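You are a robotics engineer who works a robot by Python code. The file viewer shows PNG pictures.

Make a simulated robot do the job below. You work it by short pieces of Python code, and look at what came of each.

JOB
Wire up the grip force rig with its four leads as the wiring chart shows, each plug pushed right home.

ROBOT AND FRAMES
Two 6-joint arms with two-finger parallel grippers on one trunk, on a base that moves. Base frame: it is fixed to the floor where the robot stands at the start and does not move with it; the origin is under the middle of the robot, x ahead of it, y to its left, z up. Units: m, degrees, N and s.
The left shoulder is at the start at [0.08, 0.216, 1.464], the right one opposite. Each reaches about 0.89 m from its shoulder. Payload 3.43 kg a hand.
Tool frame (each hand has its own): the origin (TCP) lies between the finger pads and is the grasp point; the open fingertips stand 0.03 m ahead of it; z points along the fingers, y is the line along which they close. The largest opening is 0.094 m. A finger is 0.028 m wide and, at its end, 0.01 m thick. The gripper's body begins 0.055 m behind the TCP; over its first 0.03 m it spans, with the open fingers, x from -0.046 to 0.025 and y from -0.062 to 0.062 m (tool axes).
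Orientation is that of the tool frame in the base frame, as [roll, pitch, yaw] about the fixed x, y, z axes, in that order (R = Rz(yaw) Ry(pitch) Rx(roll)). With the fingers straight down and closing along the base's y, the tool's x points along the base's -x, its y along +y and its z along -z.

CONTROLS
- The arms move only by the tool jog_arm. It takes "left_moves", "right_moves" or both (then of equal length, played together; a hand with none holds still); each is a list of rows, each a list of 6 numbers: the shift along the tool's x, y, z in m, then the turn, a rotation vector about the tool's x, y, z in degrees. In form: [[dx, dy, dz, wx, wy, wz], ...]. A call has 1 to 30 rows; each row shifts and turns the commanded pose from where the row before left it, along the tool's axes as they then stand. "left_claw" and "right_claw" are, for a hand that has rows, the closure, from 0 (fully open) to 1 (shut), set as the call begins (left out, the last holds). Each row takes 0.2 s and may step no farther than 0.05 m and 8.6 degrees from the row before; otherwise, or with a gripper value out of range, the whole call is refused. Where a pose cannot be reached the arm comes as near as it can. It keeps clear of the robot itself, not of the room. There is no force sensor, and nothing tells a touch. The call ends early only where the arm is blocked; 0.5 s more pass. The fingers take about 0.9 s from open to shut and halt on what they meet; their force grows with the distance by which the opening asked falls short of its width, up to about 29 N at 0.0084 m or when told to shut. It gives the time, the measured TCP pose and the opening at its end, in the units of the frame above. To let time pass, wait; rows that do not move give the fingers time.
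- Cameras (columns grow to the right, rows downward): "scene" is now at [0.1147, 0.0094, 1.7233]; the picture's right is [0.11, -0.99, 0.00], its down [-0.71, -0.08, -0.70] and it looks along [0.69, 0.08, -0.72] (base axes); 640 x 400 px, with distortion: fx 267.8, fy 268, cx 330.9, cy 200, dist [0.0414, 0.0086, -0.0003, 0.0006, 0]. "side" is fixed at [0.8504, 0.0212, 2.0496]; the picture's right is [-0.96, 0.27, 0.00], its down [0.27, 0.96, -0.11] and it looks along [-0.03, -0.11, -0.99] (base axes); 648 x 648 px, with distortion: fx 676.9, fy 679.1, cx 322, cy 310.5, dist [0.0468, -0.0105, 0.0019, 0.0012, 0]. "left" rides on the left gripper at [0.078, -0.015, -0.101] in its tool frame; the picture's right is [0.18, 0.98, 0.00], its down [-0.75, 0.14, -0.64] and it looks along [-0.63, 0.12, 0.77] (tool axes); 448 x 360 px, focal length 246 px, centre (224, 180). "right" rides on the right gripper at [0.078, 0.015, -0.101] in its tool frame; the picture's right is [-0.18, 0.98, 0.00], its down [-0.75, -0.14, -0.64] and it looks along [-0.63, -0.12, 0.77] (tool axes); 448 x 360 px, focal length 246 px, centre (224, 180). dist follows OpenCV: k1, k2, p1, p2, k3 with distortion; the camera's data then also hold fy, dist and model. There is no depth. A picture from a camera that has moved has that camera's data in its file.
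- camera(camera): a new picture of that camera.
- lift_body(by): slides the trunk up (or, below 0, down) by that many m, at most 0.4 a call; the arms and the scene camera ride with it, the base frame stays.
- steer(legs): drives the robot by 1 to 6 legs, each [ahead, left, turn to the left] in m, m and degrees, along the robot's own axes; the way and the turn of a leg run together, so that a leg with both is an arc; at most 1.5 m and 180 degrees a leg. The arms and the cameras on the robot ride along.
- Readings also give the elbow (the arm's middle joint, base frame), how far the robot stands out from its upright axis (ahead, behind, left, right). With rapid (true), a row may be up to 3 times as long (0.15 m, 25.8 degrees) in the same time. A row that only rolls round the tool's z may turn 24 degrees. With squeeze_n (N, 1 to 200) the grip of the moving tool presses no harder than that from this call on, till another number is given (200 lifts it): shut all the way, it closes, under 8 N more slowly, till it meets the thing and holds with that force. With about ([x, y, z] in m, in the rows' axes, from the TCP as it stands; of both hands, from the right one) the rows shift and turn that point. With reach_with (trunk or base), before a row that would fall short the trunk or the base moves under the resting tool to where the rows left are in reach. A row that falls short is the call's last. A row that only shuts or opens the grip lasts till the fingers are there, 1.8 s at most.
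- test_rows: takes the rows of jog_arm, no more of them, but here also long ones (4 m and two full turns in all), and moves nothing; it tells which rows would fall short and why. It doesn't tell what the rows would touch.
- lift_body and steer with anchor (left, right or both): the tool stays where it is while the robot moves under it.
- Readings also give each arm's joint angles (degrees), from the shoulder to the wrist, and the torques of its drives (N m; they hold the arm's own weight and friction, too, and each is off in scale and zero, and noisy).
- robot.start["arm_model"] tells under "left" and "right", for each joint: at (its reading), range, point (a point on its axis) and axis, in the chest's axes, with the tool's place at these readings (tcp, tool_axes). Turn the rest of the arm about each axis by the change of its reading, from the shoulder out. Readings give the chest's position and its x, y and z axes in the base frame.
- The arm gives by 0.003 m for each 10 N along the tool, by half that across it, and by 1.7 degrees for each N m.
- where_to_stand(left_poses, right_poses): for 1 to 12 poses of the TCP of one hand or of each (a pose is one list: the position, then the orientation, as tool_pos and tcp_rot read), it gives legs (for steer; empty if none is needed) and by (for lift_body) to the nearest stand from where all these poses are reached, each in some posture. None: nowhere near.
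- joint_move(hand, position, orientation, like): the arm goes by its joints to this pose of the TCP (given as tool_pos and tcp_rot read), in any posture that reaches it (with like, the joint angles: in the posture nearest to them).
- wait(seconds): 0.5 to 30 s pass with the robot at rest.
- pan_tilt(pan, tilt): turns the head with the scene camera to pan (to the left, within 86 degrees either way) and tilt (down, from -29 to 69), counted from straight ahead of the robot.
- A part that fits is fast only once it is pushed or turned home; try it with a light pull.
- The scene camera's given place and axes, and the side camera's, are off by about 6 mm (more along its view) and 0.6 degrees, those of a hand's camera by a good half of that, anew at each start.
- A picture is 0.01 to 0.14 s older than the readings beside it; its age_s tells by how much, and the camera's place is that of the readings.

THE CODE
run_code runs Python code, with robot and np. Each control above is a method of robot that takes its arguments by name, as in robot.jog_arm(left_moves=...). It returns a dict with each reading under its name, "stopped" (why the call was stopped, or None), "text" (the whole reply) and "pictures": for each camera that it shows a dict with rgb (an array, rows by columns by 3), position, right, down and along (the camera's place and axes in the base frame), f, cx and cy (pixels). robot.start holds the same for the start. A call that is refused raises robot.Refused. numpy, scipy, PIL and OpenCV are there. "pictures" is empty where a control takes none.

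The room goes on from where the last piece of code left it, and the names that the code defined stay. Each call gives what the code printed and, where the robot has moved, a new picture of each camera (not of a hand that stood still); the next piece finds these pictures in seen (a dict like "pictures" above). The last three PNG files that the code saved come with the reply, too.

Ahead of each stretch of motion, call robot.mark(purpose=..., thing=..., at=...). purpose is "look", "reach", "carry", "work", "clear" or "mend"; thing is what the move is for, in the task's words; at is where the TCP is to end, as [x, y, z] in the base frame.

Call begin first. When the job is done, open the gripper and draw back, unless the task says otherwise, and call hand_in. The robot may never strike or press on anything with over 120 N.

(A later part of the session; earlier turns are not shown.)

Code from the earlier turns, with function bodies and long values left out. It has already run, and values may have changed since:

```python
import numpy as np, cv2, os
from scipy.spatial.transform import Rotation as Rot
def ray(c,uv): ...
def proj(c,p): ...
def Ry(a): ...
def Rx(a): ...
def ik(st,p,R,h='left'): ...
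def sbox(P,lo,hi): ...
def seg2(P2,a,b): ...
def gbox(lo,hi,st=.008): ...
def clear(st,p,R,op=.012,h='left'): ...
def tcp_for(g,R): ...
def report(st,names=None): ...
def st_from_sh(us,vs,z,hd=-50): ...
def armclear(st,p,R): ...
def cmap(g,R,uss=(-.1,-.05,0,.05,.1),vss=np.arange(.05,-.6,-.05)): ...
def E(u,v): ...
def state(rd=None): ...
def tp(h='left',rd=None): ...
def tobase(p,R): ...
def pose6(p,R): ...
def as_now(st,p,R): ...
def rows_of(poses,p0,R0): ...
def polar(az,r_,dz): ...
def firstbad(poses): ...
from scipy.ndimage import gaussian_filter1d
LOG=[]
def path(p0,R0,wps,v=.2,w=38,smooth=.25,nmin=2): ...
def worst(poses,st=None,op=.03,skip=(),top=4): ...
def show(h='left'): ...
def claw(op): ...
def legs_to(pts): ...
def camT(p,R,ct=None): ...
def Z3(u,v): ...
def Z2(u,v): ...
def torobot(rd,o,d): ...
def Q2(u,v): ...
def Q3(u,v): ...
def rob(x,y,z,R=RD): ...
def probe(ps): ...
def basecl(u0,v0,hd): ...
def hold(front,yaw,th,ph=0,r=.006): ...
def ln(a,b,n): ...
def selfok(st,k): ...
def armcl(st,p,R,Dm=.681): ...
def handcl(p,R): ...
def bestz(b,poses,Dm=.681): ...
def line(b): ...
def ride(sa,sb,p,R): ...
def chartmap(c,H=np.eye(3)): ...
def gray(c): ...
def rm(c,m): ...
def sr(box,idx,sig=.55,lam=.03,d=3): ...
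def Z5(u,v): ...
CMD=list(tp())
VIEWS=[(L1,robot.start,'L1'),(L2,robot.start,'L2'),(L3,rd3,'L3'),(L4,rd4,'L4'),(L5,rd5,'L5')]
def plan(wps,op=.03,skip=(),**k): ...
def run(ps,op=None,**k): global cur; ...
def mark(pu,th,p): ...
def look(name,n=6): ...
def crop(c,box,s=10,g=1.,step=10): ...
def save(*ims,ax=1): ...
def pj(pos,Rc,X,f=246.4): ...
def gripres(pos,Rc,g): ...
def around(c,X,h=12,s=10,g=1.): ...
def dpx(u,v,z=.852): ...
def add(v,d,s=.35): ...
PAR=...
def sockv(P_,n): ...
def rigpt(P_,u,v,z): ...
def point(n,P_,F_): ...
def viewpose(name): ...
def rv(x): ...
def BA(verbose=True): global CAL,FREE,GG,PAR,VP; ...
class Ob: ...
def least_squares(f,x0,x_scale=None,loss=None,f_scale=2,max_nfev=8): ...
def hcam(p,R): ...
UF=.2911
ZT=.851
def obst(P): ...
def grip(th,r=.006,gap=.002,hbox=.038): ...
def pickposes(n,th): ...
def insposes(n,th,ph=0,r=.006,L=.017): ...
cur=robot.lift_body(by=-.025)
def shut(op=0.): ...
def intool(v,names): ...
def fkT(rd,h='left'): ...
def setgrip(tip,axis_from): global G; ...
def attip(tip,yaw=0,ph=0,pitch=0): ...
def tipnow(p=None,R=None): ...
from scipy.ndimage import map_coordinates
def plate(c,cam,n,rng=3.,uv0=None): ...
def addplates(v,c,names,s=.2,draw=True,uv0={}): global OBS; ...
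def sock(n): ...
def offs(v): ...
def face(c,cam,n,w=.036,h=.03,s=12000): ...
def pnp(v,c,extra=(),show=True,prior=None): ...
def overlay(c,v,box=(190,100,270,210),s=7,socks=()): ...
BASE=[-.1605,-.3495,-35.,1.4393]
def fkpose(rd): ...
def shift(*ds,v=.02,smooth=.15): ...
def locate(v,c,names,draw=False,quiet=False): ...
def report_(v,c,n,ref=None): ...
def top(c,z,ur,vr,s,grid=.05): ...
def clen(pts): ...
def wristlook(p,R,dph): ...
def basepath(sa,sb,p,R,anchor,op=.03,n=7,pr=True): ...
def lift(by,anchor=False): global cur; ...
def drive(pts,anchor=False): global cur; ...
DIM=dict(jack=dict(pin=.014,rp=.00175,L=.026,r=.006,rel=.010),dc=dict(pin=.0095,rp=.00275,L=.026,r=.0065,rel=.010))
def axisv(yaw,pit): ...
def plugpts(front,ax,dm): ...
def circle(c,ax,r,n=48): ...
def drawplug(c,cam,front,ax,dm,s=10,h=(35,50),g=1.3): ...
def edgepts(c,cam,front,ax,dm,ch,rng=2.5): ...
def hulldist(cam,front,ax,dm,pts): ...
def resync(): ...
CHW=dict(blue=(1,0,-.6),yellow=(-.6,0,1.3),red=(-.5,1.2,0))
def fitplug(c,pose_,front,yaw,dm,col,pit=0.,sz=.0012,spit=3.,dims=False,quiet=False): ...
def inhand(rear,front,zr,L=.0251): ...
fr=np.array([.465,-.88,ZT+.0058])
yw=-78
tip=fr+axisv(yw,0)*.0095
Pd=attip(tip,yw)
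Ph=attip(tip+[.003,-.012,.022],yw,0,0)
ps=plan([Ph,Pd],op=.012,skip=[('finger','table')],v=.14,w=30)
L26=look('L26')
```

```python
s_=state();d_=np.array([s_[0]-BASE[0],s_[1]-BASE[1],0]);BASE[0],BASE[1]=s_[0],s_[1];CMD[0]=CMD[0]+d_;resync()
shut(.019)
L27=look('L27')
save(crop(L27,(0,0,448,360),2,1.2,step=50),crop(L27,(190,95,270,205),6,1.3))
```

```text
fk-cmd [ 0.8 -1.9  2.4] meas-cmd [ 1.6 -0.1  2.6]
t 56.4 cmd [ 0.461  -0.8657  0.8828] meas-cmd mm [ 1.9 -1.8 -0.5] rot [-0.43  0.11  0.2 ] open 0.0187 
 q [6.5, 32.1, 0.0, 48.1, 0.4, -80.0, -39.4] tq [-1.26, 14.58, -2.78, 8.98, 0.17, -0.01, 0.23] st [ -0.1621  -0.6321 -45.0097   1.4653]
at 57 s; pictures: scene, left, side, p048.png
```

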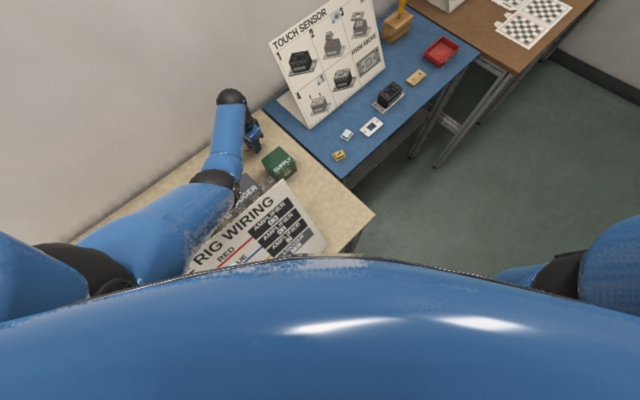

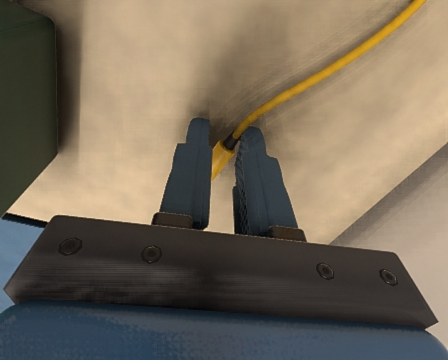

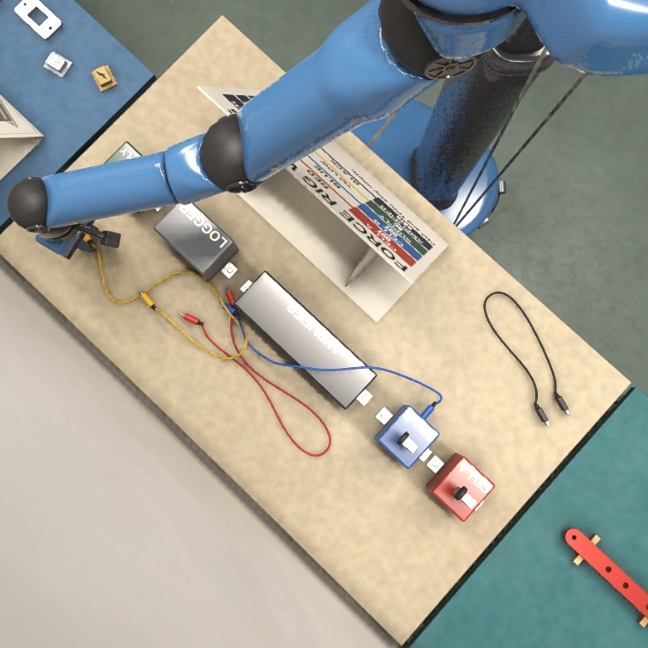

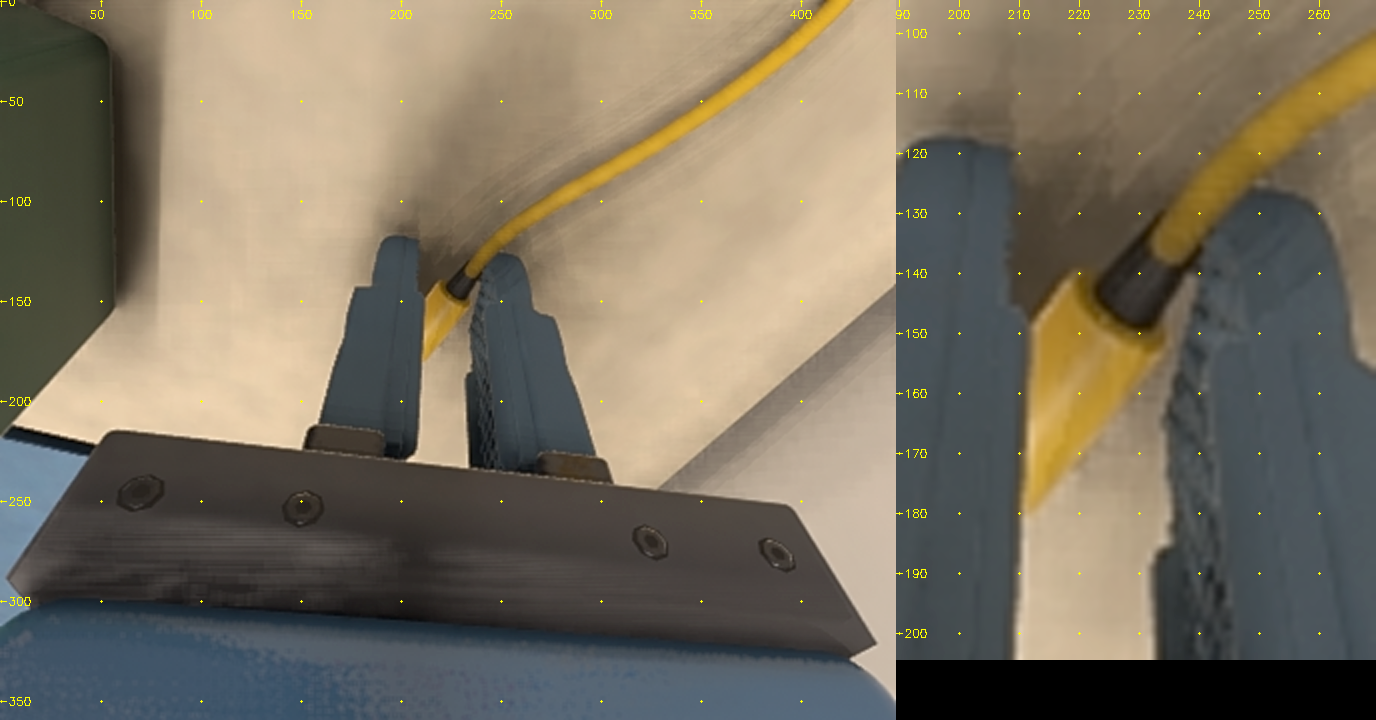

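```python
cam=hcam(*CMD)
def onZ(cam,uv,z):
    o,d=ray(cam,uv);return o+d*(z-o[2])/d[2]
zc=ZT+.0058
r_=onZ(cam,(226.5,146),zc);t_=onZ(cam,(236,134),zc);c1=onZ(cam,(260,107),ZT+.003);c2=onZ(cam,(300,84),ZT+.002);c3=onZ(cam,(350,56),ZT+.002);c4=onZ(cam,(400,17),ZT+.002)
print(r_,t_,c1,c2,c3,c4)
for a_,b_ in((t_,r_),(c1,t_),(c2,c1),(c3,c2),(c4,c3)): print(np.degrees(np.arctan2(*(b_-a_)[1::-1])))
print(CMD[1].T@(r_-CMD[0]))
yw=-108
save(*[drawplug(L27,cam,r_+axisv(y_,0)*.0248,axisv(y_,0),DIM['dc'],s=6) for y_ in(-102,-108,-114)])
for y_ in(-100,-110,-120,-130):
    fr=r_+axisv(y_,0)*.027;P2=hold(fr,y_,12);k2,c2_=clear(state(),*P2,.03);print(y_,fr.round(3),round(k2['D'],3),k2['q'].round(0),[x for x in c2_ if not(x[1]=='finger' and x[2]=='table')][:3])
```

```text
[ 0.4632 -0.8645  0.8568] [ 0.465  -0.8551  0.8568] [ 0.471  -0.8367  0.854 ] [ 0.4844 -0.8184  0.853 ] [ 0.499  -0.7982  0.853 ] [ 0.5085 -0.7774  0.853 ]
-101.39123240499491
-107.88978815005662
-126.25570377712323
-125.88570098862608
-114.50290828514257
[0.0007 0.0023 0.026 ]
-100 [ 0.458 -0.891  0.857] 0.675 [  2.  41.  32. -10. -79. -55.] [(0.0353, 'body', 'box'), (0.0519, 'finger', 'box'), (0.0635, 'upper', 'chart')]
-110 [ 0.454 -0.89   0.857] 0.668 [  2.  38.  37. -11. -80. -64.] [(0.0299, 'body', 'box'), (0.0457, 'upper', 'chart'), (0.0479, 'finger', 'box')]
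-120 [ 0.45  -0.888  0.857] 0.661 [  1.  35.  42. -12. -81. -74.] [(0.0265, 'body', 'box'), (0.0304, 'upper', 'chart'), (0.0369, 'fore', 'chart')]
-130 [ 0.446 -0.885  0.857] 0.654 [  1.  33.  47. -12. -80. -84.] [(0.0171, 'upper', 'chart'), (0.0251, 'body', 'box'), (0.0261, 'fore', 'chart')]
at 57 s; pictures: p049.png
```

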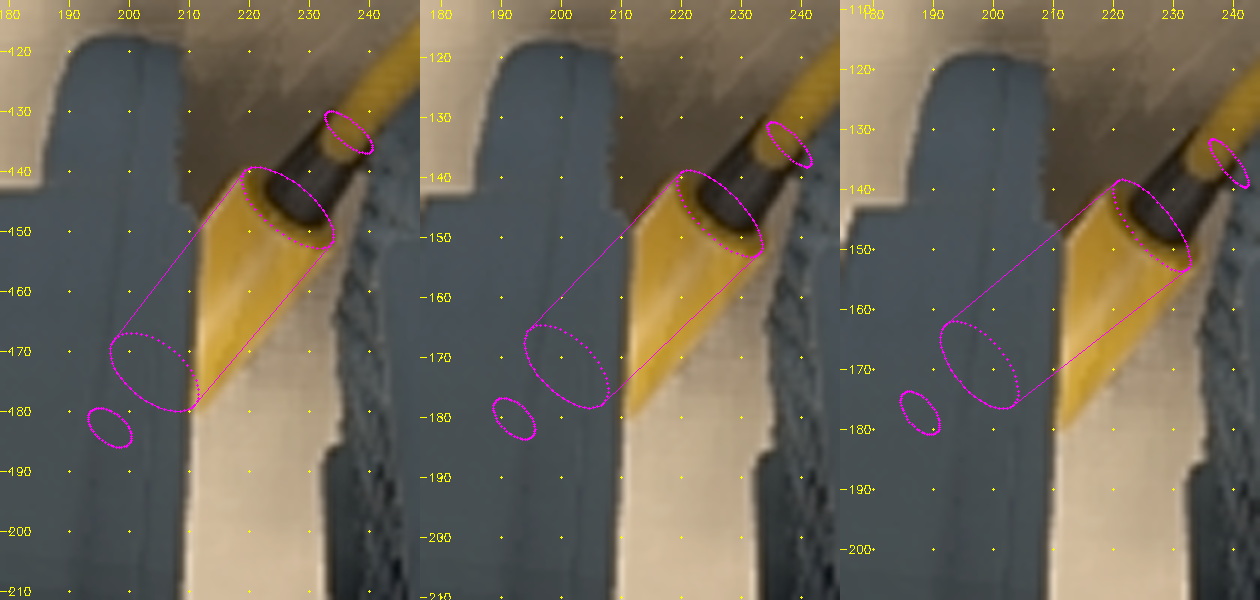

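```python
yw=-109;fr=r_+axisv(yw,0)*.0255;P2=hold(fr,yw,12);P2=(P2[0]+[0,0,.001],P2[1])
ps=plan([P2],op=.028,v=.05,w=26)
print([round(min(d for d,n,o in clear(state(),*q,.028)[1] if (n,o)==('finger','table')),4) for q in ps])
```

```text
n 9 Dmax 0.668 qmin [  2.  32.  38. -11. -81. -63.] qmax [  6.  38.  48.  -0. -81. -40.]
   [('finger', 'table', 0.0013, 3), ('upper', 'chart', 0.0211, 0), ('body', 'box', 0.031, 8), ('fore', 'chart', 0.04, 0)]
every row is in reach
[0.0017, 0.0016, 0.0014, 0.0013, 0.0013, 0.0014, 0.0016, 0.0017, 0.0018]
at 57 s; pictures: scene, side
```

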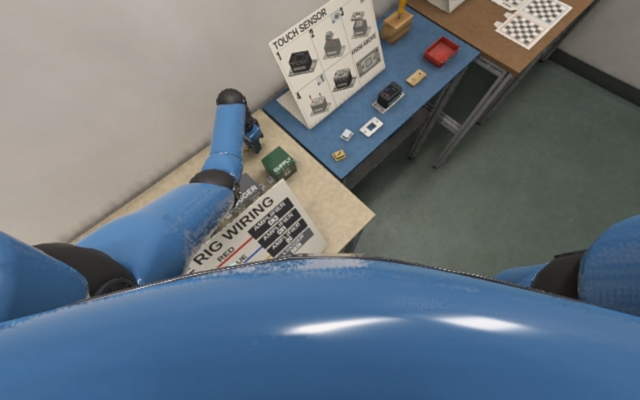

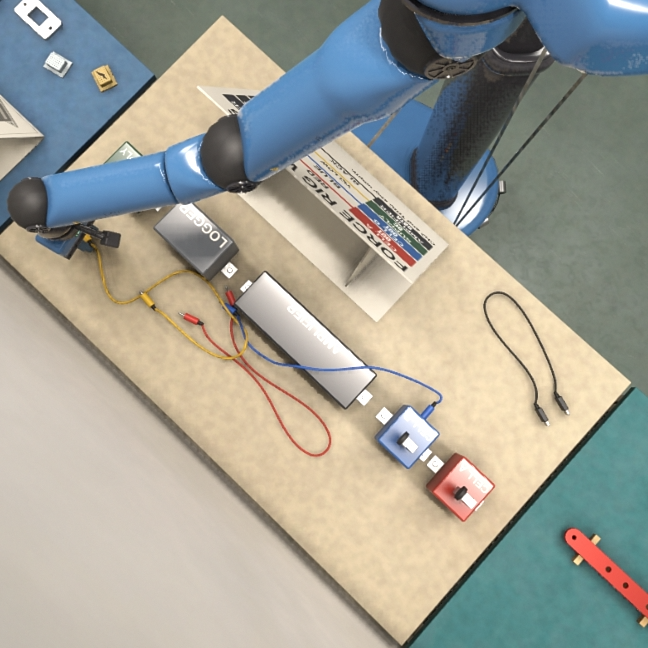

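```python
mark('mend','yellow lead plug',P2[0])
run(ps,op=.028)
L28=look('L28')
fr1,yw1,pt1=fitplug(L28,CMD,fr,yw,DIM['dc'],'yellow',sz=.0001,spit=.05)
save(crop(L28,(0,0,448,360),2,1.2,step=50),drawplug(L28,hcam(*CMD),fr1,axisv(yw1,pt1),DIM['dc'],s=7))
```

```text
t 59.1 cmd [ 0.4606 -0.8719  0.8851] meas-cmd mm [ 0.8 -0.6  2.6] rot [-0.16  0.16  0.22] open 0.0279 
 q [1.7, 38.0, 0.0, 37.3, -10.9, -80.5, -63.2] tq [-0.32, 14.69, -1.7, 9.78, -0.02, -0.15, 0.25] st [ -0.1623  -0.6323 -45.0097   1.4653]
front [ 0.4572 -0.8933  0.857 ] yaw,pitch [-108.72   -0.  ] L,r [24.84  5.39] sd z 0.10 pitch 0.05 n 108 rms 0.27
at 59 s; pictures: scene, left, side, p050.png
```

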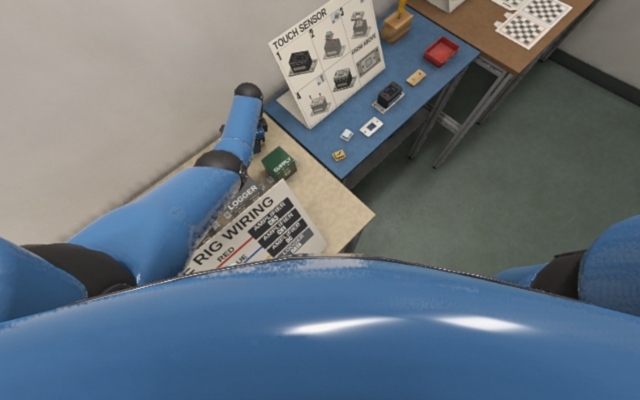

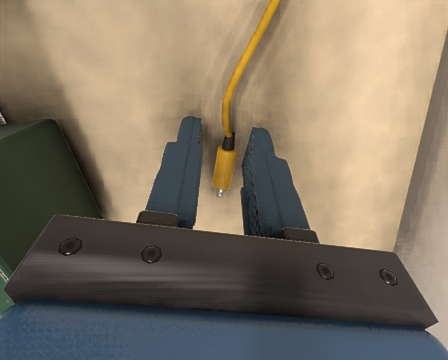

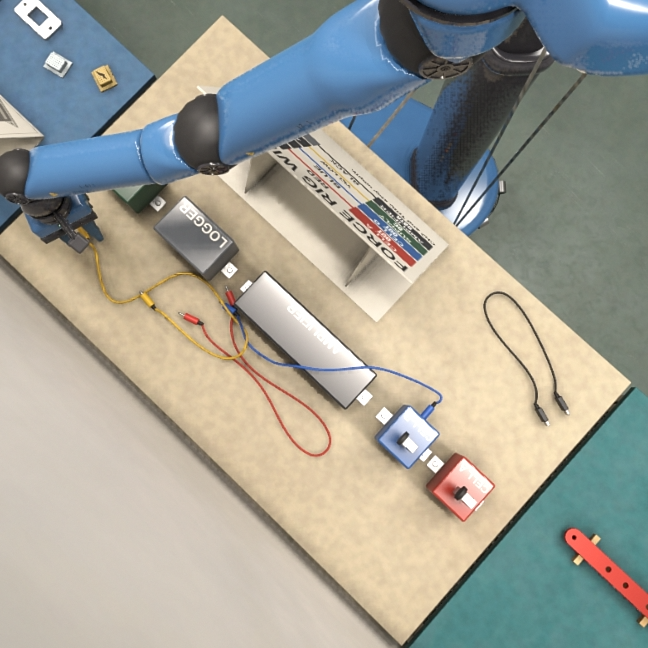

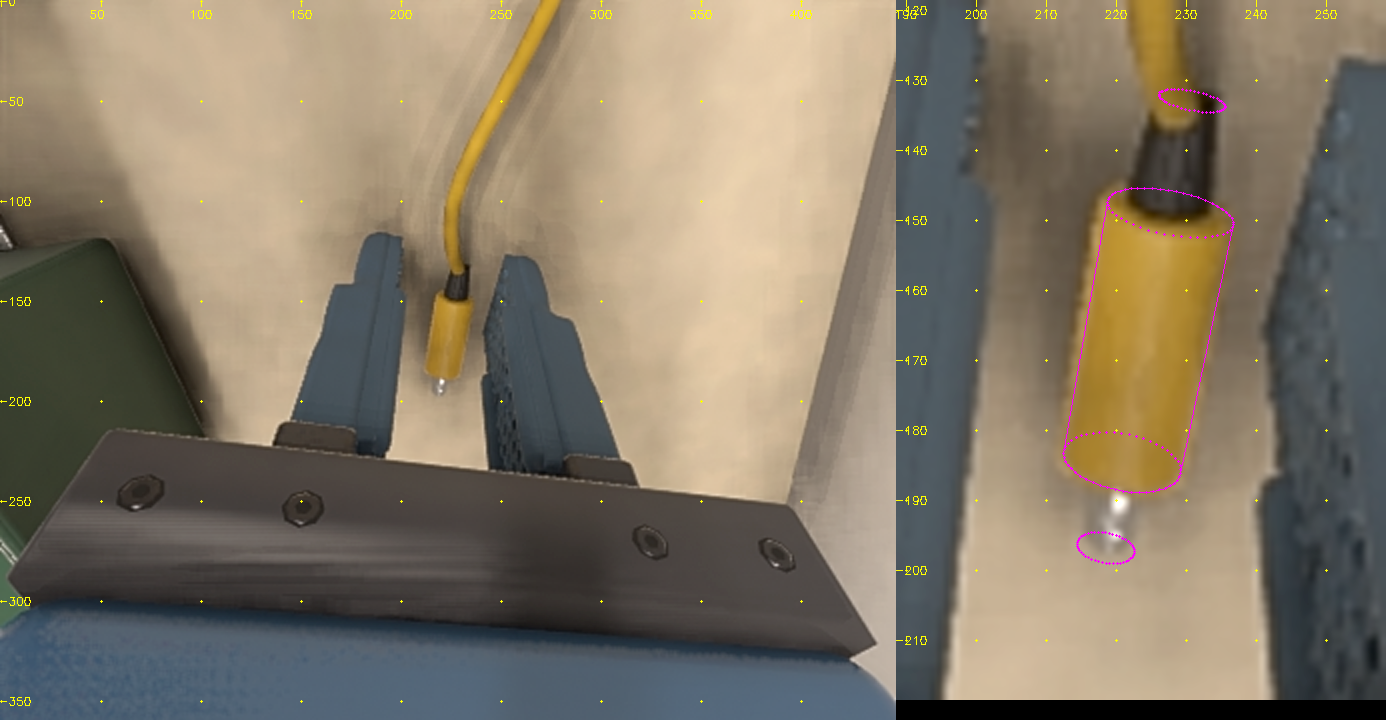

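```python
P2=hold(fr1,yw1,12);P2=(P2[0]-[0,0,.0015],P2[1]);print((P2[0]-CMD[0])*1000)
run(path(*CMD,[P2],v=.02,smooth=.15))
L29=look('L29')
fr2,yw2,pt2=fitplug(L29,CMD,fr1,yw1,DIM['dc'],'yellow',sz=.0001,spit=.05)
print('front in tool',CMD[1].T@(fr2-CMD[0]));resync()
shut()
L30=look('L30')
save(drawplug(L29,hcam(*CMD),fr2,axisv(yw2,pt2),DIM['dc'],s=7),drawplug(L30,hcam(*CMD),fr2,axisv(yw2,pt2),DIM['dc'],s=7))
```

```text
[ 2.3111 -4.672  -2.2961]
t 60.0 cmd [ 0.4629 -0.8766  0.8828] meas-cmd mm [ 0.7 -0.9  2.2] rot [-0.19  0.06  0.02] open 0.0279 
 q [1.6, 40.0, 0.0, 33.4, -10.9, -78.6, -62.6] tq [-0.12, 15.57, -2.51, 8.92, 0.03, -0.15, 0.14] st [ -0.1623  -0.6323 -45.0097   1.4653]
front [ 0.4575 -0.8931  0.857 ] yaw,pitch [-108.38    0.  ] L,r [24.74  5.28] sd z 0.10 pitch 0.05 n 112 rms 0.18
front in tool [-0.0224  0.0002  0.0216]
fk-cmd [-0.3 -2.5  2.8] meas-cmd [ 0.7 -0.9  2.2]
t 60.8 cmd [ 0.4629 -0.8766  0.8828] meas-cmd mm [ 0.7 -0.8  1.8] rot [-0.16  0.16  0.04] open 0.0106 
 q [1.6, 40.1, 0.0, 33.1, -10.9, -78.5, -62.5] tq [-0.74, 15.92, -2.69, 9.37, 0.01, -0.1, 0.16] st [ -0.1623  -0.6321 -45.0097   1.4653]
at 61 s; pictures: scene, left, side, p051.png
```

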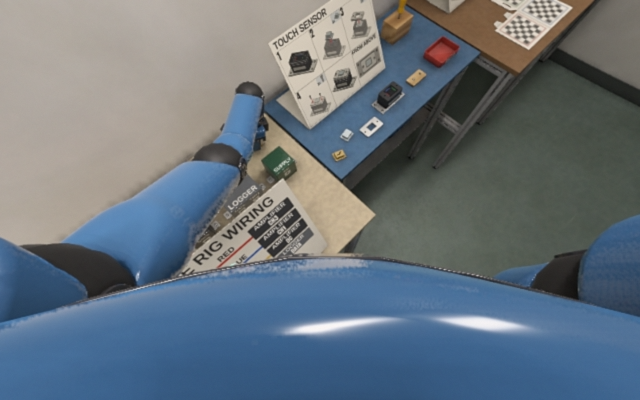

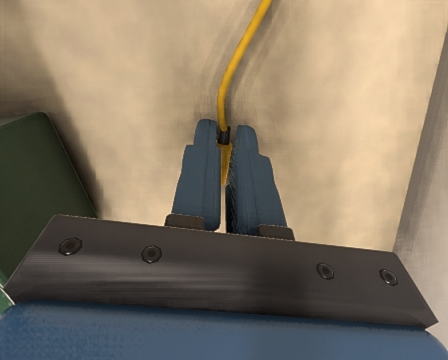

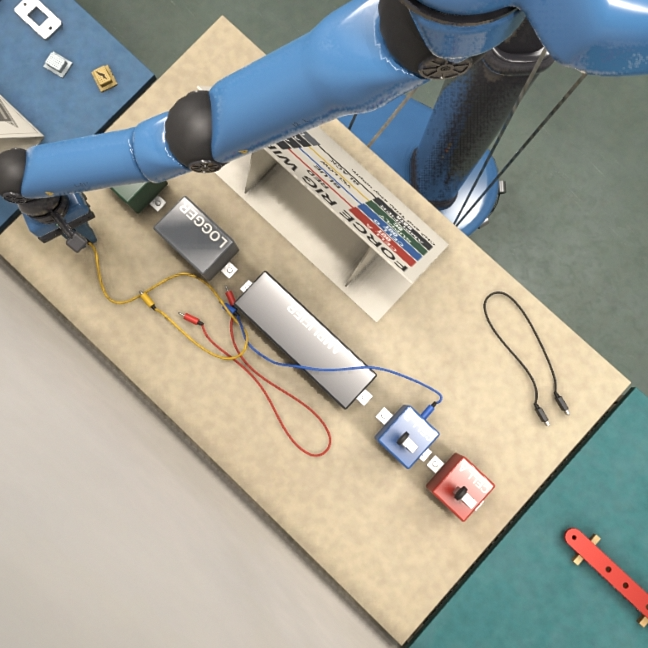

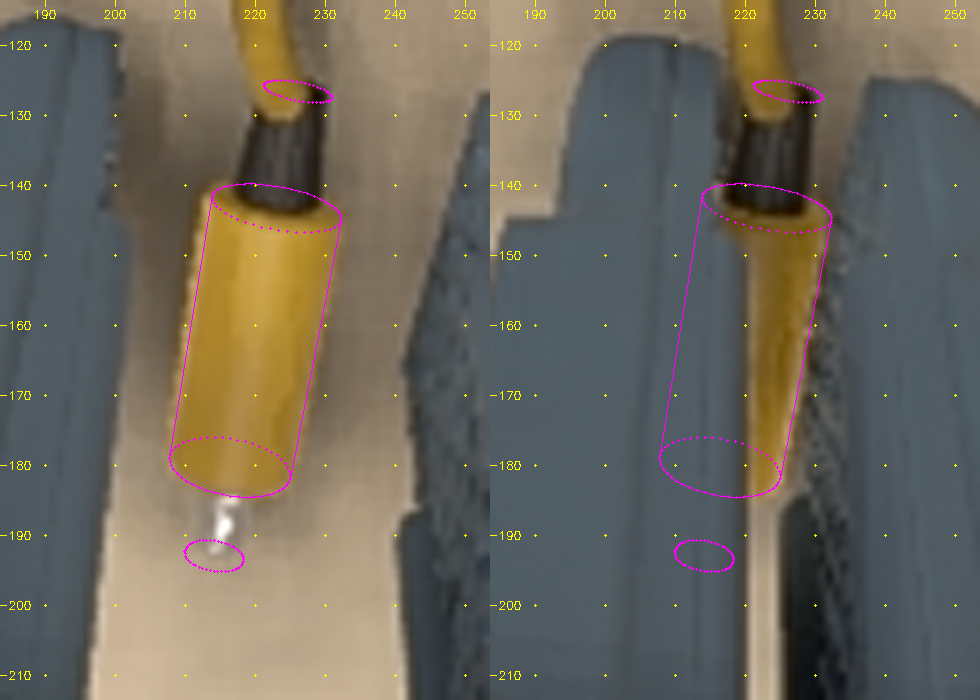

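```python
for i,(p_,R_,rd) in enumerate(LOG):
    pm,Rm_=tp('left',rd);print(i,rd['t'],p_.round(3),((pm-p_)*1000).round(1),Rot.from_matrix(Rm_@R_.T).as_rotvec(degrees=True).round(2),round(state(rd)[3],4),rd['left_opening'])
print([n for c_,rd,n in VIEWS])
print(CHW)
```

```text
0 15.4 [ 0.512 -0.47   0.964] [ 1.1 -0.6 -0.6] [0.08 0.12 0.11] 1.4627 0.03
1 17.8 [ 0.526 -0.47   0.9  ] [ 0.9 -0.2  0.6] [0.13 0.33 0.05] 1.439 0.03
2 19.4 [ 0.526 -0.47   0.883] [ 1.8  0.  -1.5] [0.13 0.33 0.05] 1.439 0.03
3 20.4 [ 0.526 -0.47   0.883] [ 2.1 -0.1 -1.1] [0.13 0.33 0.05] 1.439 0.0107
4 24.7 [ 0.244 -0.299  0.915] [ 0.1 -0.5  0.6] [ 0.04 -0.11 -0.02] 1.439 0.0107
5 26.5 [ 0.255 -0.226  0.915] [-1.2 -1.9 -0.2] [ 0.04 -0.11 -0.02] 1.439 0.0107
6 27.6 [ 0.263 -0.225  0.915] [-1.  -2.3  0.4] [ 0.14 -0.11  0.09] 1.4389 0.0107
7 28.8 [ 0.275 -0.225  0.915] [-6.5 -1.3  1.8] [ 0.16  0.69 -0.11] 1.4404 0.0107
8 29.7 [ 0.281 -0.225  0.915] [-9.  -1.4  1.4] [ 0.16  0.79 -0.01] 1.4393 0.0107
9 30.3 [ 0.284 -0.225  0.915] [-11.5  -1.5   1.4] [0.16 1.19 0.09] 1.4392 0.0108
10 31.3 [ 0.27  -0.225  0.915] [ 2.7 -2.   0.3] [ 0.14 -0.11 -0.01] 1.4393 0.0107
11 32.3 [ 0.27  -0.225  0.915] [-0.6 -2.4  0.8] [ 0.14 -0.01  0.09] 1.4406 0.0295
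12 35.2 [ 0.441 -0.468  0.972] [-0.1 -4.1 -0.1] [-0.05  0.09  0.2 ] 1.4406 0.0295
13 39.1 [ 0.504 -0.417  0.959] [-1.   0.3 -0.6] [-0.04  0.22  0.04] 1.4669 0.0295
14 43.0 [ 0.485 -0.689  0.9  ] [-4.  -3.2 -1.4] [0.27 0.14 0.1 ] 1.4653 0.0295
15 44.6 [ 0.486 -0.685  0.883] [-2.1 -3.4 -1.1] [0.27 0.13 0.28] 1.4653 0.0295
16 45.5 [ 0.486 -0.685  0.883] [-1.8 -3.6 -1.1] [0.27 0.13 0.28] 1.4653 0.0108
17 48.3 [ 0.488 -0.869  0.909] [-0.1  0.9  1. ] [0.27 0.16 0.15] 1.4653 0.0108
18 55.1 [ 0.463 -0.87   0.883] [-0.1  3.7  2.6] [-0.36  0.23  0.1 ] 1.4656 0.0108
19 56.4 [ 0.461 -0.866  0.883] [ 1.9 -1.8 -0.5] [-0.43  0.11  0.2 ] 1.4653 0.0187
20 59.1 [ 0.461 -0.872  0.885] [ 0.8 -0.6  2.6] [-0.16  0.16  0.22] 1.4653 0.0279
21 60.0 [ 0.463 -0.877  0.883] [ 0.7 -0.9  2.2] [-0.19  0.06  0.02] 1.4653 0.0279
22 60.8 [ 0.463 -0.877  0.883] [ 0.7 -0.8  1.8] [-0.16  0.16  0.04] 1.4653 0.0106
['L1', 'L2', 'L3', 'L4', 'L5', 'L6', 'L7', 'L8', 'L9', 'L10', 'L11', 'L12', 'L13', 'L14', 'L15', 'L16', 'L17', 'L18', 'L19', 'L20', 'L21', 'L22', 'L22', 'L23', 'L24', 'L25', 'L26', 'L27', 'L28', 'L29', 'L30']
{'blue': (1, 0, -0.6), 'yellow': (-0.6, 0, 1.3), 'red': (-0.5, 1.2, 0)}
at 61 s; pictures: none, as the robot has not moved
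```

```python
VW={n:c_ for c_,rd,n in VIEWS}
for n in('L19','L20','L21','L22','L23','L28','L29'):
    c_=VW[n];print(n,c_['rd']['t'],c_['cmd'][0].round(4),c_['rd']['left_opening'],((fkpose(c_['rd'])[0])).round(4) if n>='L28' else '')
save(*[crop(VW[n],(195,115,255,205),7,1.3) for n in('L21','L22','L29')])
```

```text
L19 43.0 [ 0.4853 -0.689   0.9004] 0.0295 
L20 44.6 [ 0.486  -0.6854  0.8831] 0.0295 
L21 45.5 [ 0.486  -0.6854  0.8831] 0.0108 
L22 48.3 [ 0.4879 -0.8685  0.9087] 0.0108 
L23 49.9 [ 0.4878 -0.9348  0.9087] 0.0108 
L28 59.1 [ 0.4606 -0.8719  0.8851] 0.0279 [ 0.4597 -0.8746  0.8865]
L29 60.0 [ 0.4629 -0.8766  0.8828] 0.0279 [ 0.4626 -0.8791  0.8856]
at 61 s; pictures: p052.png
```

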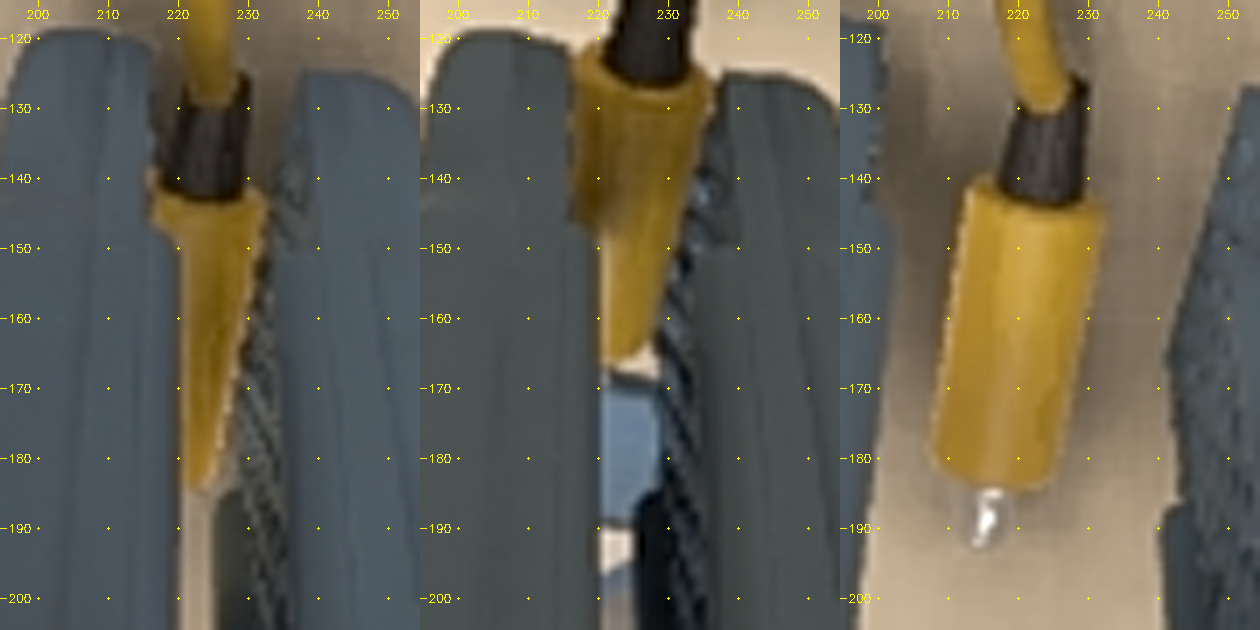

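```python
def prof(c,cam,front,ax,off=0.):
    "row of the body's front edge (top of the front circle) and of the relief's base, along the plug's top line"
    up=np.array([0,0,1.]);g=c['rgb'].astype(float)
    out=[]
    for X,ch,sg in((front+up*.0058,(-.6,0,1.3),1),(front-ax*.0248+up*.0036,(1,1,0),1)):
        uv=proj(cam,X);d=proj(cam,X+ax*.001)-uv;d/=np.linalg.norm(d);w=np.array([-d[1],d[0]]);es=[]
        for l in np.linspace(-2.5,2.5,11):
            s_=np.arange(-3,3.01,.05);xy=uv+l*w+s_[:,None]*d
            pr=map_coordinates(g@np.array(ch,float),[xy[:,1],xy[:,0]],order=1);gr=np.clip(sg*np.gradient(pr),0,None);k=gaussian_filter1d(gr,10).argmax();wt=gr*(np.abs(s_-s_[k])<1.3);es.append(wt@s_/wt.sum())
        out.append((uv+np.median(es)*d,np.round(es,2)))
    return out
for n in('L19','L20','L28','L29'):
    c_=VW[n];pm=c_['cmd']
    f0,y0=(fr2,yw2) if n>'L25' else (pm[0]+pm[1]@[-.0226,0,.0219] if n=='L20' else None,None)
    if n=='L19': f0=VW['L20']['cmd'][0]+VW['L20']['cmd'][1]@[-.0226,0,.0219]
    if y0 is None: x_=-VW['L20']['cmd'][1][:,0];y0=np.degrees(np.arctan2(x_[1],x_[0]))
    f_,y_,p_=fitplug(c_,pm,f0,y0,DIM['dc'],'yellow',sz=.0001,spit=.05,dims=True)
    o_=prof(c_,hcam(*pm),f_,axisv(y_,0));cam=hcam(*pm)
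    a_=onZ(cam,o_[0][0],f_[2]+.0058);b_=onZ(cam,o_[1][0],f_[2]+.0036)
    print(n,'len',np.linalg.norm((a_-b_)[:2])*1000,'h',cam['position'][2]-f_[2],o_[0][1],o_[1][1])
```

```text
front [ 0.4938 -0.7009  0.857 ] yaw,pitch [-63.46   0.  ] L,r [24.91  5.36] sd z 0.10 pitch 0.05 n 104 rms 0.26
L19 len 25.581914073661128 h 0.1548205473670603 [0.37 0.38 0.33 0.2  0.3  0.17 0.39 0.23 0.25 0.43 0.51] [-1.45 -1.35 -1.24 -1.12 -0.97 -0.83 -0.7  -0.62 -0.65 -0.71 -0.78]
front [ 0.4942 -0.7008  0.857 ] yaw,pitch [-63.92  -0.  ] L,r [24.81  5.32] sd z 0.10 pitch 0.05 n 113 rms 0.32
L20 len 25.6128641714452 h 0.13746330206738022 [-0.28 -0.05  0.01 -0.02 -0.04 -0.04 -0.14 -0.06  0.07  0.13  0.25] [-1.5  -1.4  -1.3  -1.39 -1.47 -1.44 -1.4  -1.31 -1.24 -1.25 -1.29]
front [ 0.4572 -0.8935  0.857 ] yaw,pitch [-108.73    0.  ] L,r [24.67  5.37] sd z 0.10 pitch 0.05 n 108 rms 0.17
L28 len 25.187387547687326 h 0.13946491298880903 [-0.58 -0.1  -0.02  0.24  0.15  0.14  0.15  0.06  0.02  0.09 -0.02] [-1.25 -1.14 -1.02 -0.88 -0.75 -0.56 -0.4  -0.24 -0.17 -0.17 -0.24]
front [ 0.4575 -0.893   0.857 ] yaw,pitch [-108.37   -0.  ] L,r [24.52  5.28] sd z 0.10 pitch 0.05 n 110 rms 0.17
L29 len 24.9991352625169 h 0.13716874158417158 [-0.3  -0.34 -0.27 -0.29 -0.22 -0.12 -0.07  0.02  0.17  0.21  0.26] [-0.73 -0.67 -0.54 -0.48 -0.42 -0.36 -0.27 -0.27 -0.36 -0.5  -0.56]
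at 61 s; pictures: none, as the robot has not moved
```

```python
CMD[0]=CMD[0]+[0.0005,-0.0008,.0018]
fr3,yw3,_=fitplug(L29,CMD,fr2,yw2,DIM['dc'],'yellow',sz=.0001,spit=.05)
ft=CMD[1].T@(fr3-CMD[0]);ft[1]=0;at=CMD[1].T@axisv(yw3,0);at[1]=0;print(ft,at)
setgrip(ft+at*.0095,ft);print(G[0])
PAR.setdefault('vsup',-.879);PAR.setdefault('vl1',-.695);PAR.setdefault('vl2',-.745)
for zt in(1.466,1.485,1.505):
  for ph in(-15,-20,-25,-28,-31,-34,-38):
    st=(BASE[0],BASE[1],BASE[2],zt);o_=[]
    for du in(-.012,.0095,.02):
        P_=attip((UF+du,-.879,.8904),0,ph);k,c_=clear(st,*P_,.012);o_.append((round(k['D'],3),[x for x in c_ if x[1]!='finger'][0]))
    print(zt,ph,k['q'].round(0),o_[0],o_[1],o_[2][0])
```

```text
front [ 0.4579 -0.8948  0.857 ] yaw,pitch [-108.35    0.  ] L,r [24.79  5.36] sd z 0.10 pitch 0.05 n 110 rms 0.16
[-0.0236  0.      0.0232] [-0.9781  0.     -0.2079]
[-0.0329  0.      0.0212]
1.466 -15 [ -10.   22.   68.    2. -110.   57.] (np.float64(0.59), (-0.0366, 'fore', 'chart')) (np.float64(0.6), (-0.0356, 'fore', 'chart')) 0.604
1.466 -20 [ -11.   25.   62.   -1. -111.   58.] (np.float64(0.607), (-0.0364, 'fore', 'chart')) (np.float64(0.616), (-0.0362, 'fore', 'chart')) 0.621
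1.466 -25 [ -12.   29.   55.   -3. -111.   60.] (np.float64(0.624), (-0.0359, 'fore', 'chart')) (np.float64(0.633), (-0.0315, 'fore', 'chart')) 0.638
1.466 -28 [ -13.   31.   50.   -4. -111.   61.] (np.float64(0.635), (-0.0345, 'fore', 'chart')) (np.float64(0.644), (-0.0248, 'fore', 'chart')) 0.648
1.466 -31 [ -14.   34.   44.   -5. -111.   62.] (np.float64(0.646), (-0.029, 'fore', 'chart')) (np.float64(0.654), (-0.0167, 'fore', 'chart')) 0.659
1.466 -34 [ -14.   38.   36.   -6. -109.   63.] (np.float64(0.657), (-0.0219, 'fore', 'chart')) (np.float64(0.665), (-0.0062, 'fore', 'chart')) 0.669
1.466 -38 [ -15.   48.   15.   -7. -101.   65.] (np.float64(0.671), (-0.0065, 'fore', 'chart')) (np.float64(0.68), (0.0173, 'fore', 'chart')) 0.684
1.485 -15 [ -10.   23.   64.    2. -106.   57.] (np.float64(0.602), (-0.0345, 'fore', 'chart')) (np.float64(0.611), (-0.0307, 'fore', 'chart')) 0.616
1.485 -20 [ -11.   26.   58.   -1. -107.   58.] (np.float64(0.618), (-0.0309, 'fore', 'chart')) (np.float64(0.627), (-0.0232, 'fore', 'chart')) 0.632
1.485 -25 [ -12.   30.   50.   -3. -107.   60.] (np.float64(0.636), (-0.0236, 'fore', 'chart')) (np.float64(0.644), (-0.0132, 'fore', 'chart')) 0.649
1.485 -28 [ -13.   33.   44.   -4. -107.   61.] (np.float64(0.646), (-0.0182, 'fore', 'chart')) (np.float64(0.655), (-0.0056, 'fore', 'chart')) 0.659
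1.485 -31 [ -14.   37.   36.   -5. -105.   62.] (np.float64(0.657), (-0.0115, 'fore', 'chart')) (np.float64(0.666), (0.0042, 'fore', 'chart')) 0.67
1.485 -34 [ -14.   42.   24.   -6. -102.   64.] (np.float64(0.668), (-0.0013, 'fore', 'chart')) (np.float64(0.676), (0.0186, 'fore', 'chart')) 0.681
1.485 -38 [-15.  48.  12.  -7. -99.  65.] (np.float64(0.683), (0.0214, 'block', 'box')) (np.float64(0.691), (0.0214, 'block', 'box')) 0.695
1.505 -15 [ -10.   24.   59.    1. -102.   57.] (np.float64(0.615), (-0.0212, 'fore', 'chart')) (np.float64(0.624), (-0.0138, 'fore', 'chart')) 0.628
1.505 -20 [ -11.   27.   52.   -1. -102.   58.] (np.float64(0.631), (-0.015, 'fore', 'chart')) (np.float64(0.64), (-0.0052, 'fore', 'chart')) 0.644
1.505 -25 [ -12.   32.   42.   -3. -102.   60.] (np.float64(0.648), (-0.0069, 'fore', 'chart')) (np.float64(0.657), (0.0064, 'fore', 'chart')) 0.661
1.505 -28 [ -13.   36.   35.   -4. -100.   61.] (np.float64(0.659), (-0.0005, 'fore', 'chart')) (np.float64(0.667), (0.0155, 'fore', 'chart')) 0.671
1.505 -31 [-14.  42.  21.  -5. -96.  63.] (np.float64(0.669), (0.0098, 'fore', 'chart')) (np.float64(0.678), (0.0229, 'block', 'box')) 0.682
1.505 -34 [-14.  46.  12.  -6. -94.  64.] (np.float64(0.68), (0.0224, 'block', 'box')) (np.float64(0.689), (0.0221, 'body', 'box')) 0.693
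1.505 -38 [-15.  46.  12.  -7. -98.  66.] (np.float64(0.695), (0.0214, 'block', 'box')) (np.float64(0.703), (0.0214, 'block', 'box')) 0.707
at 61 s; pictures: none, as the robot has not moved
```

```python
sa=(BASE[0],BASE[1],BASE[2],1.505)
res_=[]
for vb in(-.49,-.5,-.51,-.52,-.53,-.54):
  for ph in(4,0,-4,-8,-12,-16):
    st=(-.161,vb,-45,1.505);o_=[]
    for du in(-.012,.0095,.02):
        P_=attip((UF+du,-.879,.8904),0,ph);k,c_=clear(st,*P_,.012);o_.append((round(float(k['D']),3),[x for x in c_ if x[1]!='finger'][0][0]))
    if o_[1][0]<.679 and o_[0][1]>.012: print(vb,ph,k['q'].round(0),o_)
```

```text
-0.49 4 [-14.  37.  37.  13. -77.  56.] [(0.656, 0.013), (0.665, 0.0276), (0.669, 0.036)]
-0.49 0 [-15.  44.  25.  11. -75.  57.] [(0.667, 0.0246), (0.676, 0.0386), (0.68, 0.0386)]
-0.5 0 [-15.  39.  33.  11. -79.  57.] [(0.66, 0.017), (0.668, 0.0329), (0.673, 0.0386)]
-0.51 -4 [-15.  42.  29.   9. -80.  58.] [(0.665, 0.0214), (0.673, 0.036), (0.677, 0.036)]
-0.52 -4 [-14.  38.  36.   8. -83.  58.] [(0.657, 0.0142), (0.666, 0.0293), (0.67, 0.036)]
-0.52 -8 [-15.  46.  21.   7. -79.  59.] [(0.67, 0.0262), (0.678, 0.0332), (0.682, 0.0332)]
-0.53 -8 [-15.  40.  31.   6. -84.  59.] [(0.663, 0.0183), (0.671, 0.0332), (0.675, 0.0332)]
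-0.54 -12 [-15.  44.  24.   5. -84.  60.] [(0.668, 0.0228), (0.677, 0.0309), (0.681, 0.0309)]
at 61 s; pictures: none, as the robot has not moved
```

```python
Ss=(-.161,-.528,-45,1.505)
def mincl(st,p,R,op=.012):
    k,c_=clear(st,p,R,op);return round(float(k['D']),3),c_[0]
for (u_,v_,z_,yaw_) in[(.42,-.89,.96,-50),(.42,-.89,1.0,-50),(.42,-.89,1.04,-50),(.38,-.88,1.0,-30),(.38,-.88,1.04,-30),(.38,-.91,1.0,-30),(.35,-.88,1.05,-10),(.40,-.92,.98,-30),(.44,-.92,.96,-40),(.38,-.93,.97,-20)]:
  for ph in(0,-12,-20):
    P_=attip((u_,v_,z_),yaw_,0);P_=(P_[0],P_[1]);Rr=Rx(-ph)@P_[1];P_=(np.array([u_,v_,z_])-Rr@G[0],Rr)
    print((u_,v_,z_,yaw_,ph),'start',mincl(sa,*P_),'anch end',mincl(Ss,*P_))
```

```text
(0.42, -0.89, 0.96, -50, 0) start (0.617, (0.0331, 'finger', 'box')) anch end (0.683, (0.0331, 'finger', 'box'))
(0.42, -0.89, 0.96, -50, -12) start (0.649, (0.036, 'finger', 'box')) anch end (0.72, (0.036, 'finger', 'box'))
(0.42, -0.89, 0.96, -50, -20) start (0.674, (0.037, 'finger', 'box')) anch end (0.746, (0.037, 'finger', 'box'))
(0.42, -0.89, 1.0, -50, 0) start (0.597, (0.0401, 'upper', 'chart')) anch end (0.665, (0.0711, 'finger', 'box'))
(0.42, -0.89, 1.0, -50, -12) start (0.63, (0.0688, 'upper', 'chart')) anch end (0.702, (0.0721, 'finger', 'box'))
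(0.42, -0.89, 1.0, -50, -20) start (0.655, (0.0728, 'finger', 'box')) anch end (0.729, (0.0728, 'finger', 'box'))
(0.42, -0.89, 1.04, -50, 0) start (0.58, (0.0439, 'upper', 'chart')) anch end (0.65, (0.1097, 'finger', 'box'))
(0.42, -0.89, 1.04, -50, -12) start (0.613, (0.0697, 'upper', 'chart')) anch end (0.687, (0.1108, 'finger', 'box'))
(0.42, -0.89, 1.04, -50, -20) start (0.638, (0.0918, 'upper', 'chart')) anch end (0.714, (0.1115, 'finger', 'box'))
(0.38, -0.88, 1.0, -30, 0) start (0.565, (0.0178, 'upper', 'chart')) anch end (0.635, (0.0673, 'finger', 'box'))
(0.38, -0.88, 1.0, -30, -12) start (0.599, (0.0371, 'fore', 'chart')) anch end (0.672, (0.0665, 'finger', 'box'))
(0.38, -0.88, 1.0, -30, -20) start (0.624, (0.0509, 'fore', 'chart')) anch end (0.699, (0.066, 'finger', 'box'))
(0.38, -0.88, 1.04, -30, 0) start (0.547, (0.0212, 'upper', 'chart')) anch end (0.619, (0.0753, 'upper', 'chart'))
(0.38, -0.88, 1.04, -30, -12) start (0.581, (0.0401, 'upper', 'chart')) anch end (0.657, (0.1065, 'finger', 'box'))
(0.38, -0.88, 1.04, -30, -20) start (0.606, (0.0561, 'upper', 'chart')) anch end (0.684, (0.106, 'finger', 'box'))
(0.38, -0.91, 1.0, -30, 0) start (0.585, (0.0292, 'upper', 'chart')) anch end (0.657, (0.0673, 'finger', 'box'))
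(0.38, -0.91, 1.0, -30, -12) start (0.619, (0.0523, 'fore', 'chart')) anch end (0.695, (0.0665, 'finger', 'box'))
(0.38, -0.91, 1.0, -30, -20) start (0.645, (0.066, 'finger', 'box')) anch end (0.723, (0.066, 'finger', 'box'))
(0.35, -0.88, 1.05, -10, 0) start (0.522, (0.015, 'upper', 'chart')) anch end (0.596, (0.0579, 'upper', 'chart'))
(0.35, -0.88, 1.05, -10, -12) start (0.557, (0.0291, 'upper', 'chart')) anch end (0.634, (0.0877, 'fore', 'chart'))
(0.35, -0.88, 1.05, -10, -20) start (0.582, (0.0417, 'upper', 'chart')) anch end (0.662, (0.1131, 'finger', 'box'))
(0.4, -0.92, 0.98, -30, 0) start (0.612, (0.0436, 'upper', 'chart')) anch end (0.683, (0.0476, 'finger', 'box'))
(0.4, -0.92, 0.98, -30, -12) start (0.647, (0.0467, 'finger', 'box')) anch end (0.721, (0.0467, 'finger', 'box'))
(0.4, -0.92, 0.98, -30, -20) start (0.672, (0.0462, 'finger', 'box')) anch end (0.748, (0.0462, 'finger', 'box'))
(0.44, -0.92, 0.96, -40, 0) start (0.647, (0.0395, 'finger', 'box')) anch end (0.715, (0.0395, 'finger', 'box'))
(0.44, -0.92, 0.96, -40, -12) start (0.68, (0.0426, 'finger', 'box')) anch end (0.751, (0.0426, 'finger', 'box'))
(0.44, -0.92, 0.96, -40, -20) start (0.705, (0.0446, 'finger', 'box')) anch end (0.778, (0.0446, 'finger', 'box'))
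(0.38, -0.93, 0.97, -20, 0) start (0.611, (0.0337, 'fore', 'chart')) anch end (0.684, (0.0373, 'finger', 'box'))
(0.38, -0.93, 0.97, -20, -12) start (0.646, (0.0385, 'finger', 'box')) anch end (0.722, (0.0385, 'finger', 'box'))
(0.38, -0.93, 0.97, -20, -20) start (0.672, (0.0382, 'finger', 'box')) anch end (0.749, (0.0382, 'finger', 'box'))
at 61 s; pictures: none, as the robot has not moved
```

```python
PH=attip((.41,-.885,.985),-45,0)
print(cur['trunk travel left (down, up)'])
mark('carry','yellow lead plug to SUPPLY DC',attip((UF+.0095,-.879,.8904),0,-8)[0])
lift(1.505-state()[3])
ps=plan([attip((.445,-.895,.955),-85,0),PH],op=.012,v=.15,w=36)
basepath(tuple(BASE),Ss,*PH,True,op=.012)
```

```text
[-0.797, 0.043]
lift None [-0.837, 0.003] [ -0.1623  -0.6334 -45.0097   1.5069] meas-cmd [-0.4 -0.6 -0.5]
n 11 Dmax 0.670 qmin [   1.   27.   35.  -11. -111.  -61.] qmax [  2.  39.  72.  -0. -80.  -1.]
   [('upper', 'chart', 0.0329, 10), ('fore', 'chart', 0.0388, 10), ('finger', 'table', 0.0454, 0), ('finger', 'box', 0.0482, 6)]
every row is in reach
anchor [ 0.39  -0.865  1.013] worst (0.032, 'upper', 'chart') Dmax 0.663 q6 -111 leg 0.098 rod 0.005
at 62 s; pictures: scene, right, left, side
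```

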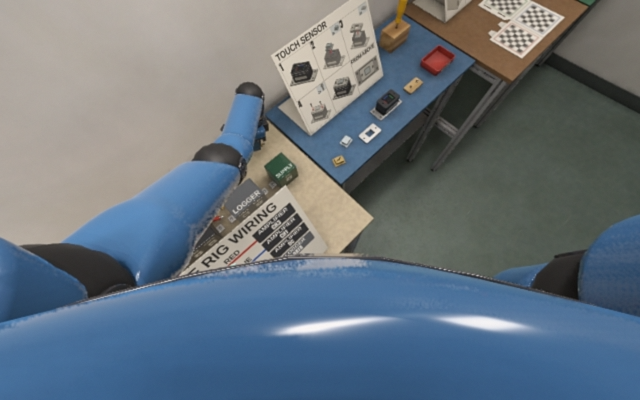

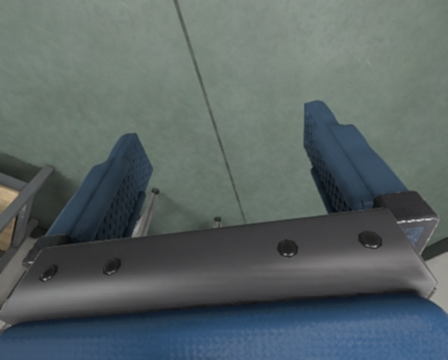

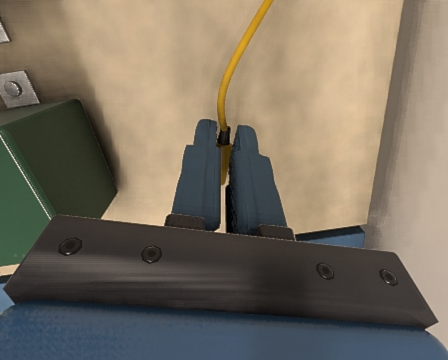

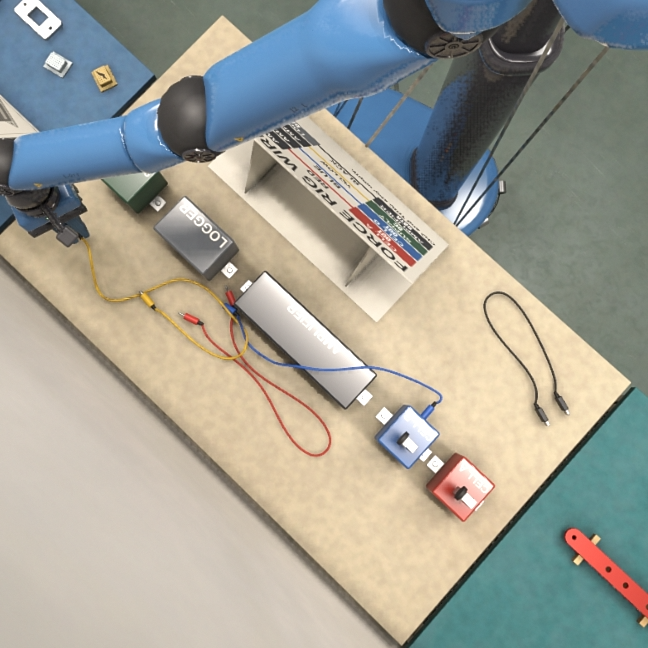

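```python
run(ps)
drive([Ss[:3]],anchor=True)
L31=look('L31')
save(crop(L31,(0,0,448,360),2,1.2,step=50),crop(L31,(195,115,255,205),7,1.3))
```

```text
t 64.5 cmd [ 0.3904 -0.8654  1.0126] meas-cmd mm [-0.4 -0.6 -0.3] rot [-0.07  0.07  0.32] open 0.0105 
 q [1.1, 27.4, 0.0, 71.3, 0.0, -110.6, -0.8] tq [-0.31, 13.93, -2.72, 9.41, 0.31, -0.23, 0.11] st [ -0.1614  -0.6316 -45.0097   1.5055]
drive t 67.4 None [ -0.1606  -0.5313 -45.0097   1.5051] [-0.837, 0.003] meas-cmd [ 0.8 -3.9 -1.3] [-0.  0. -0.]
at 67 s; pictures: scene, right, left, side, p053.png
```

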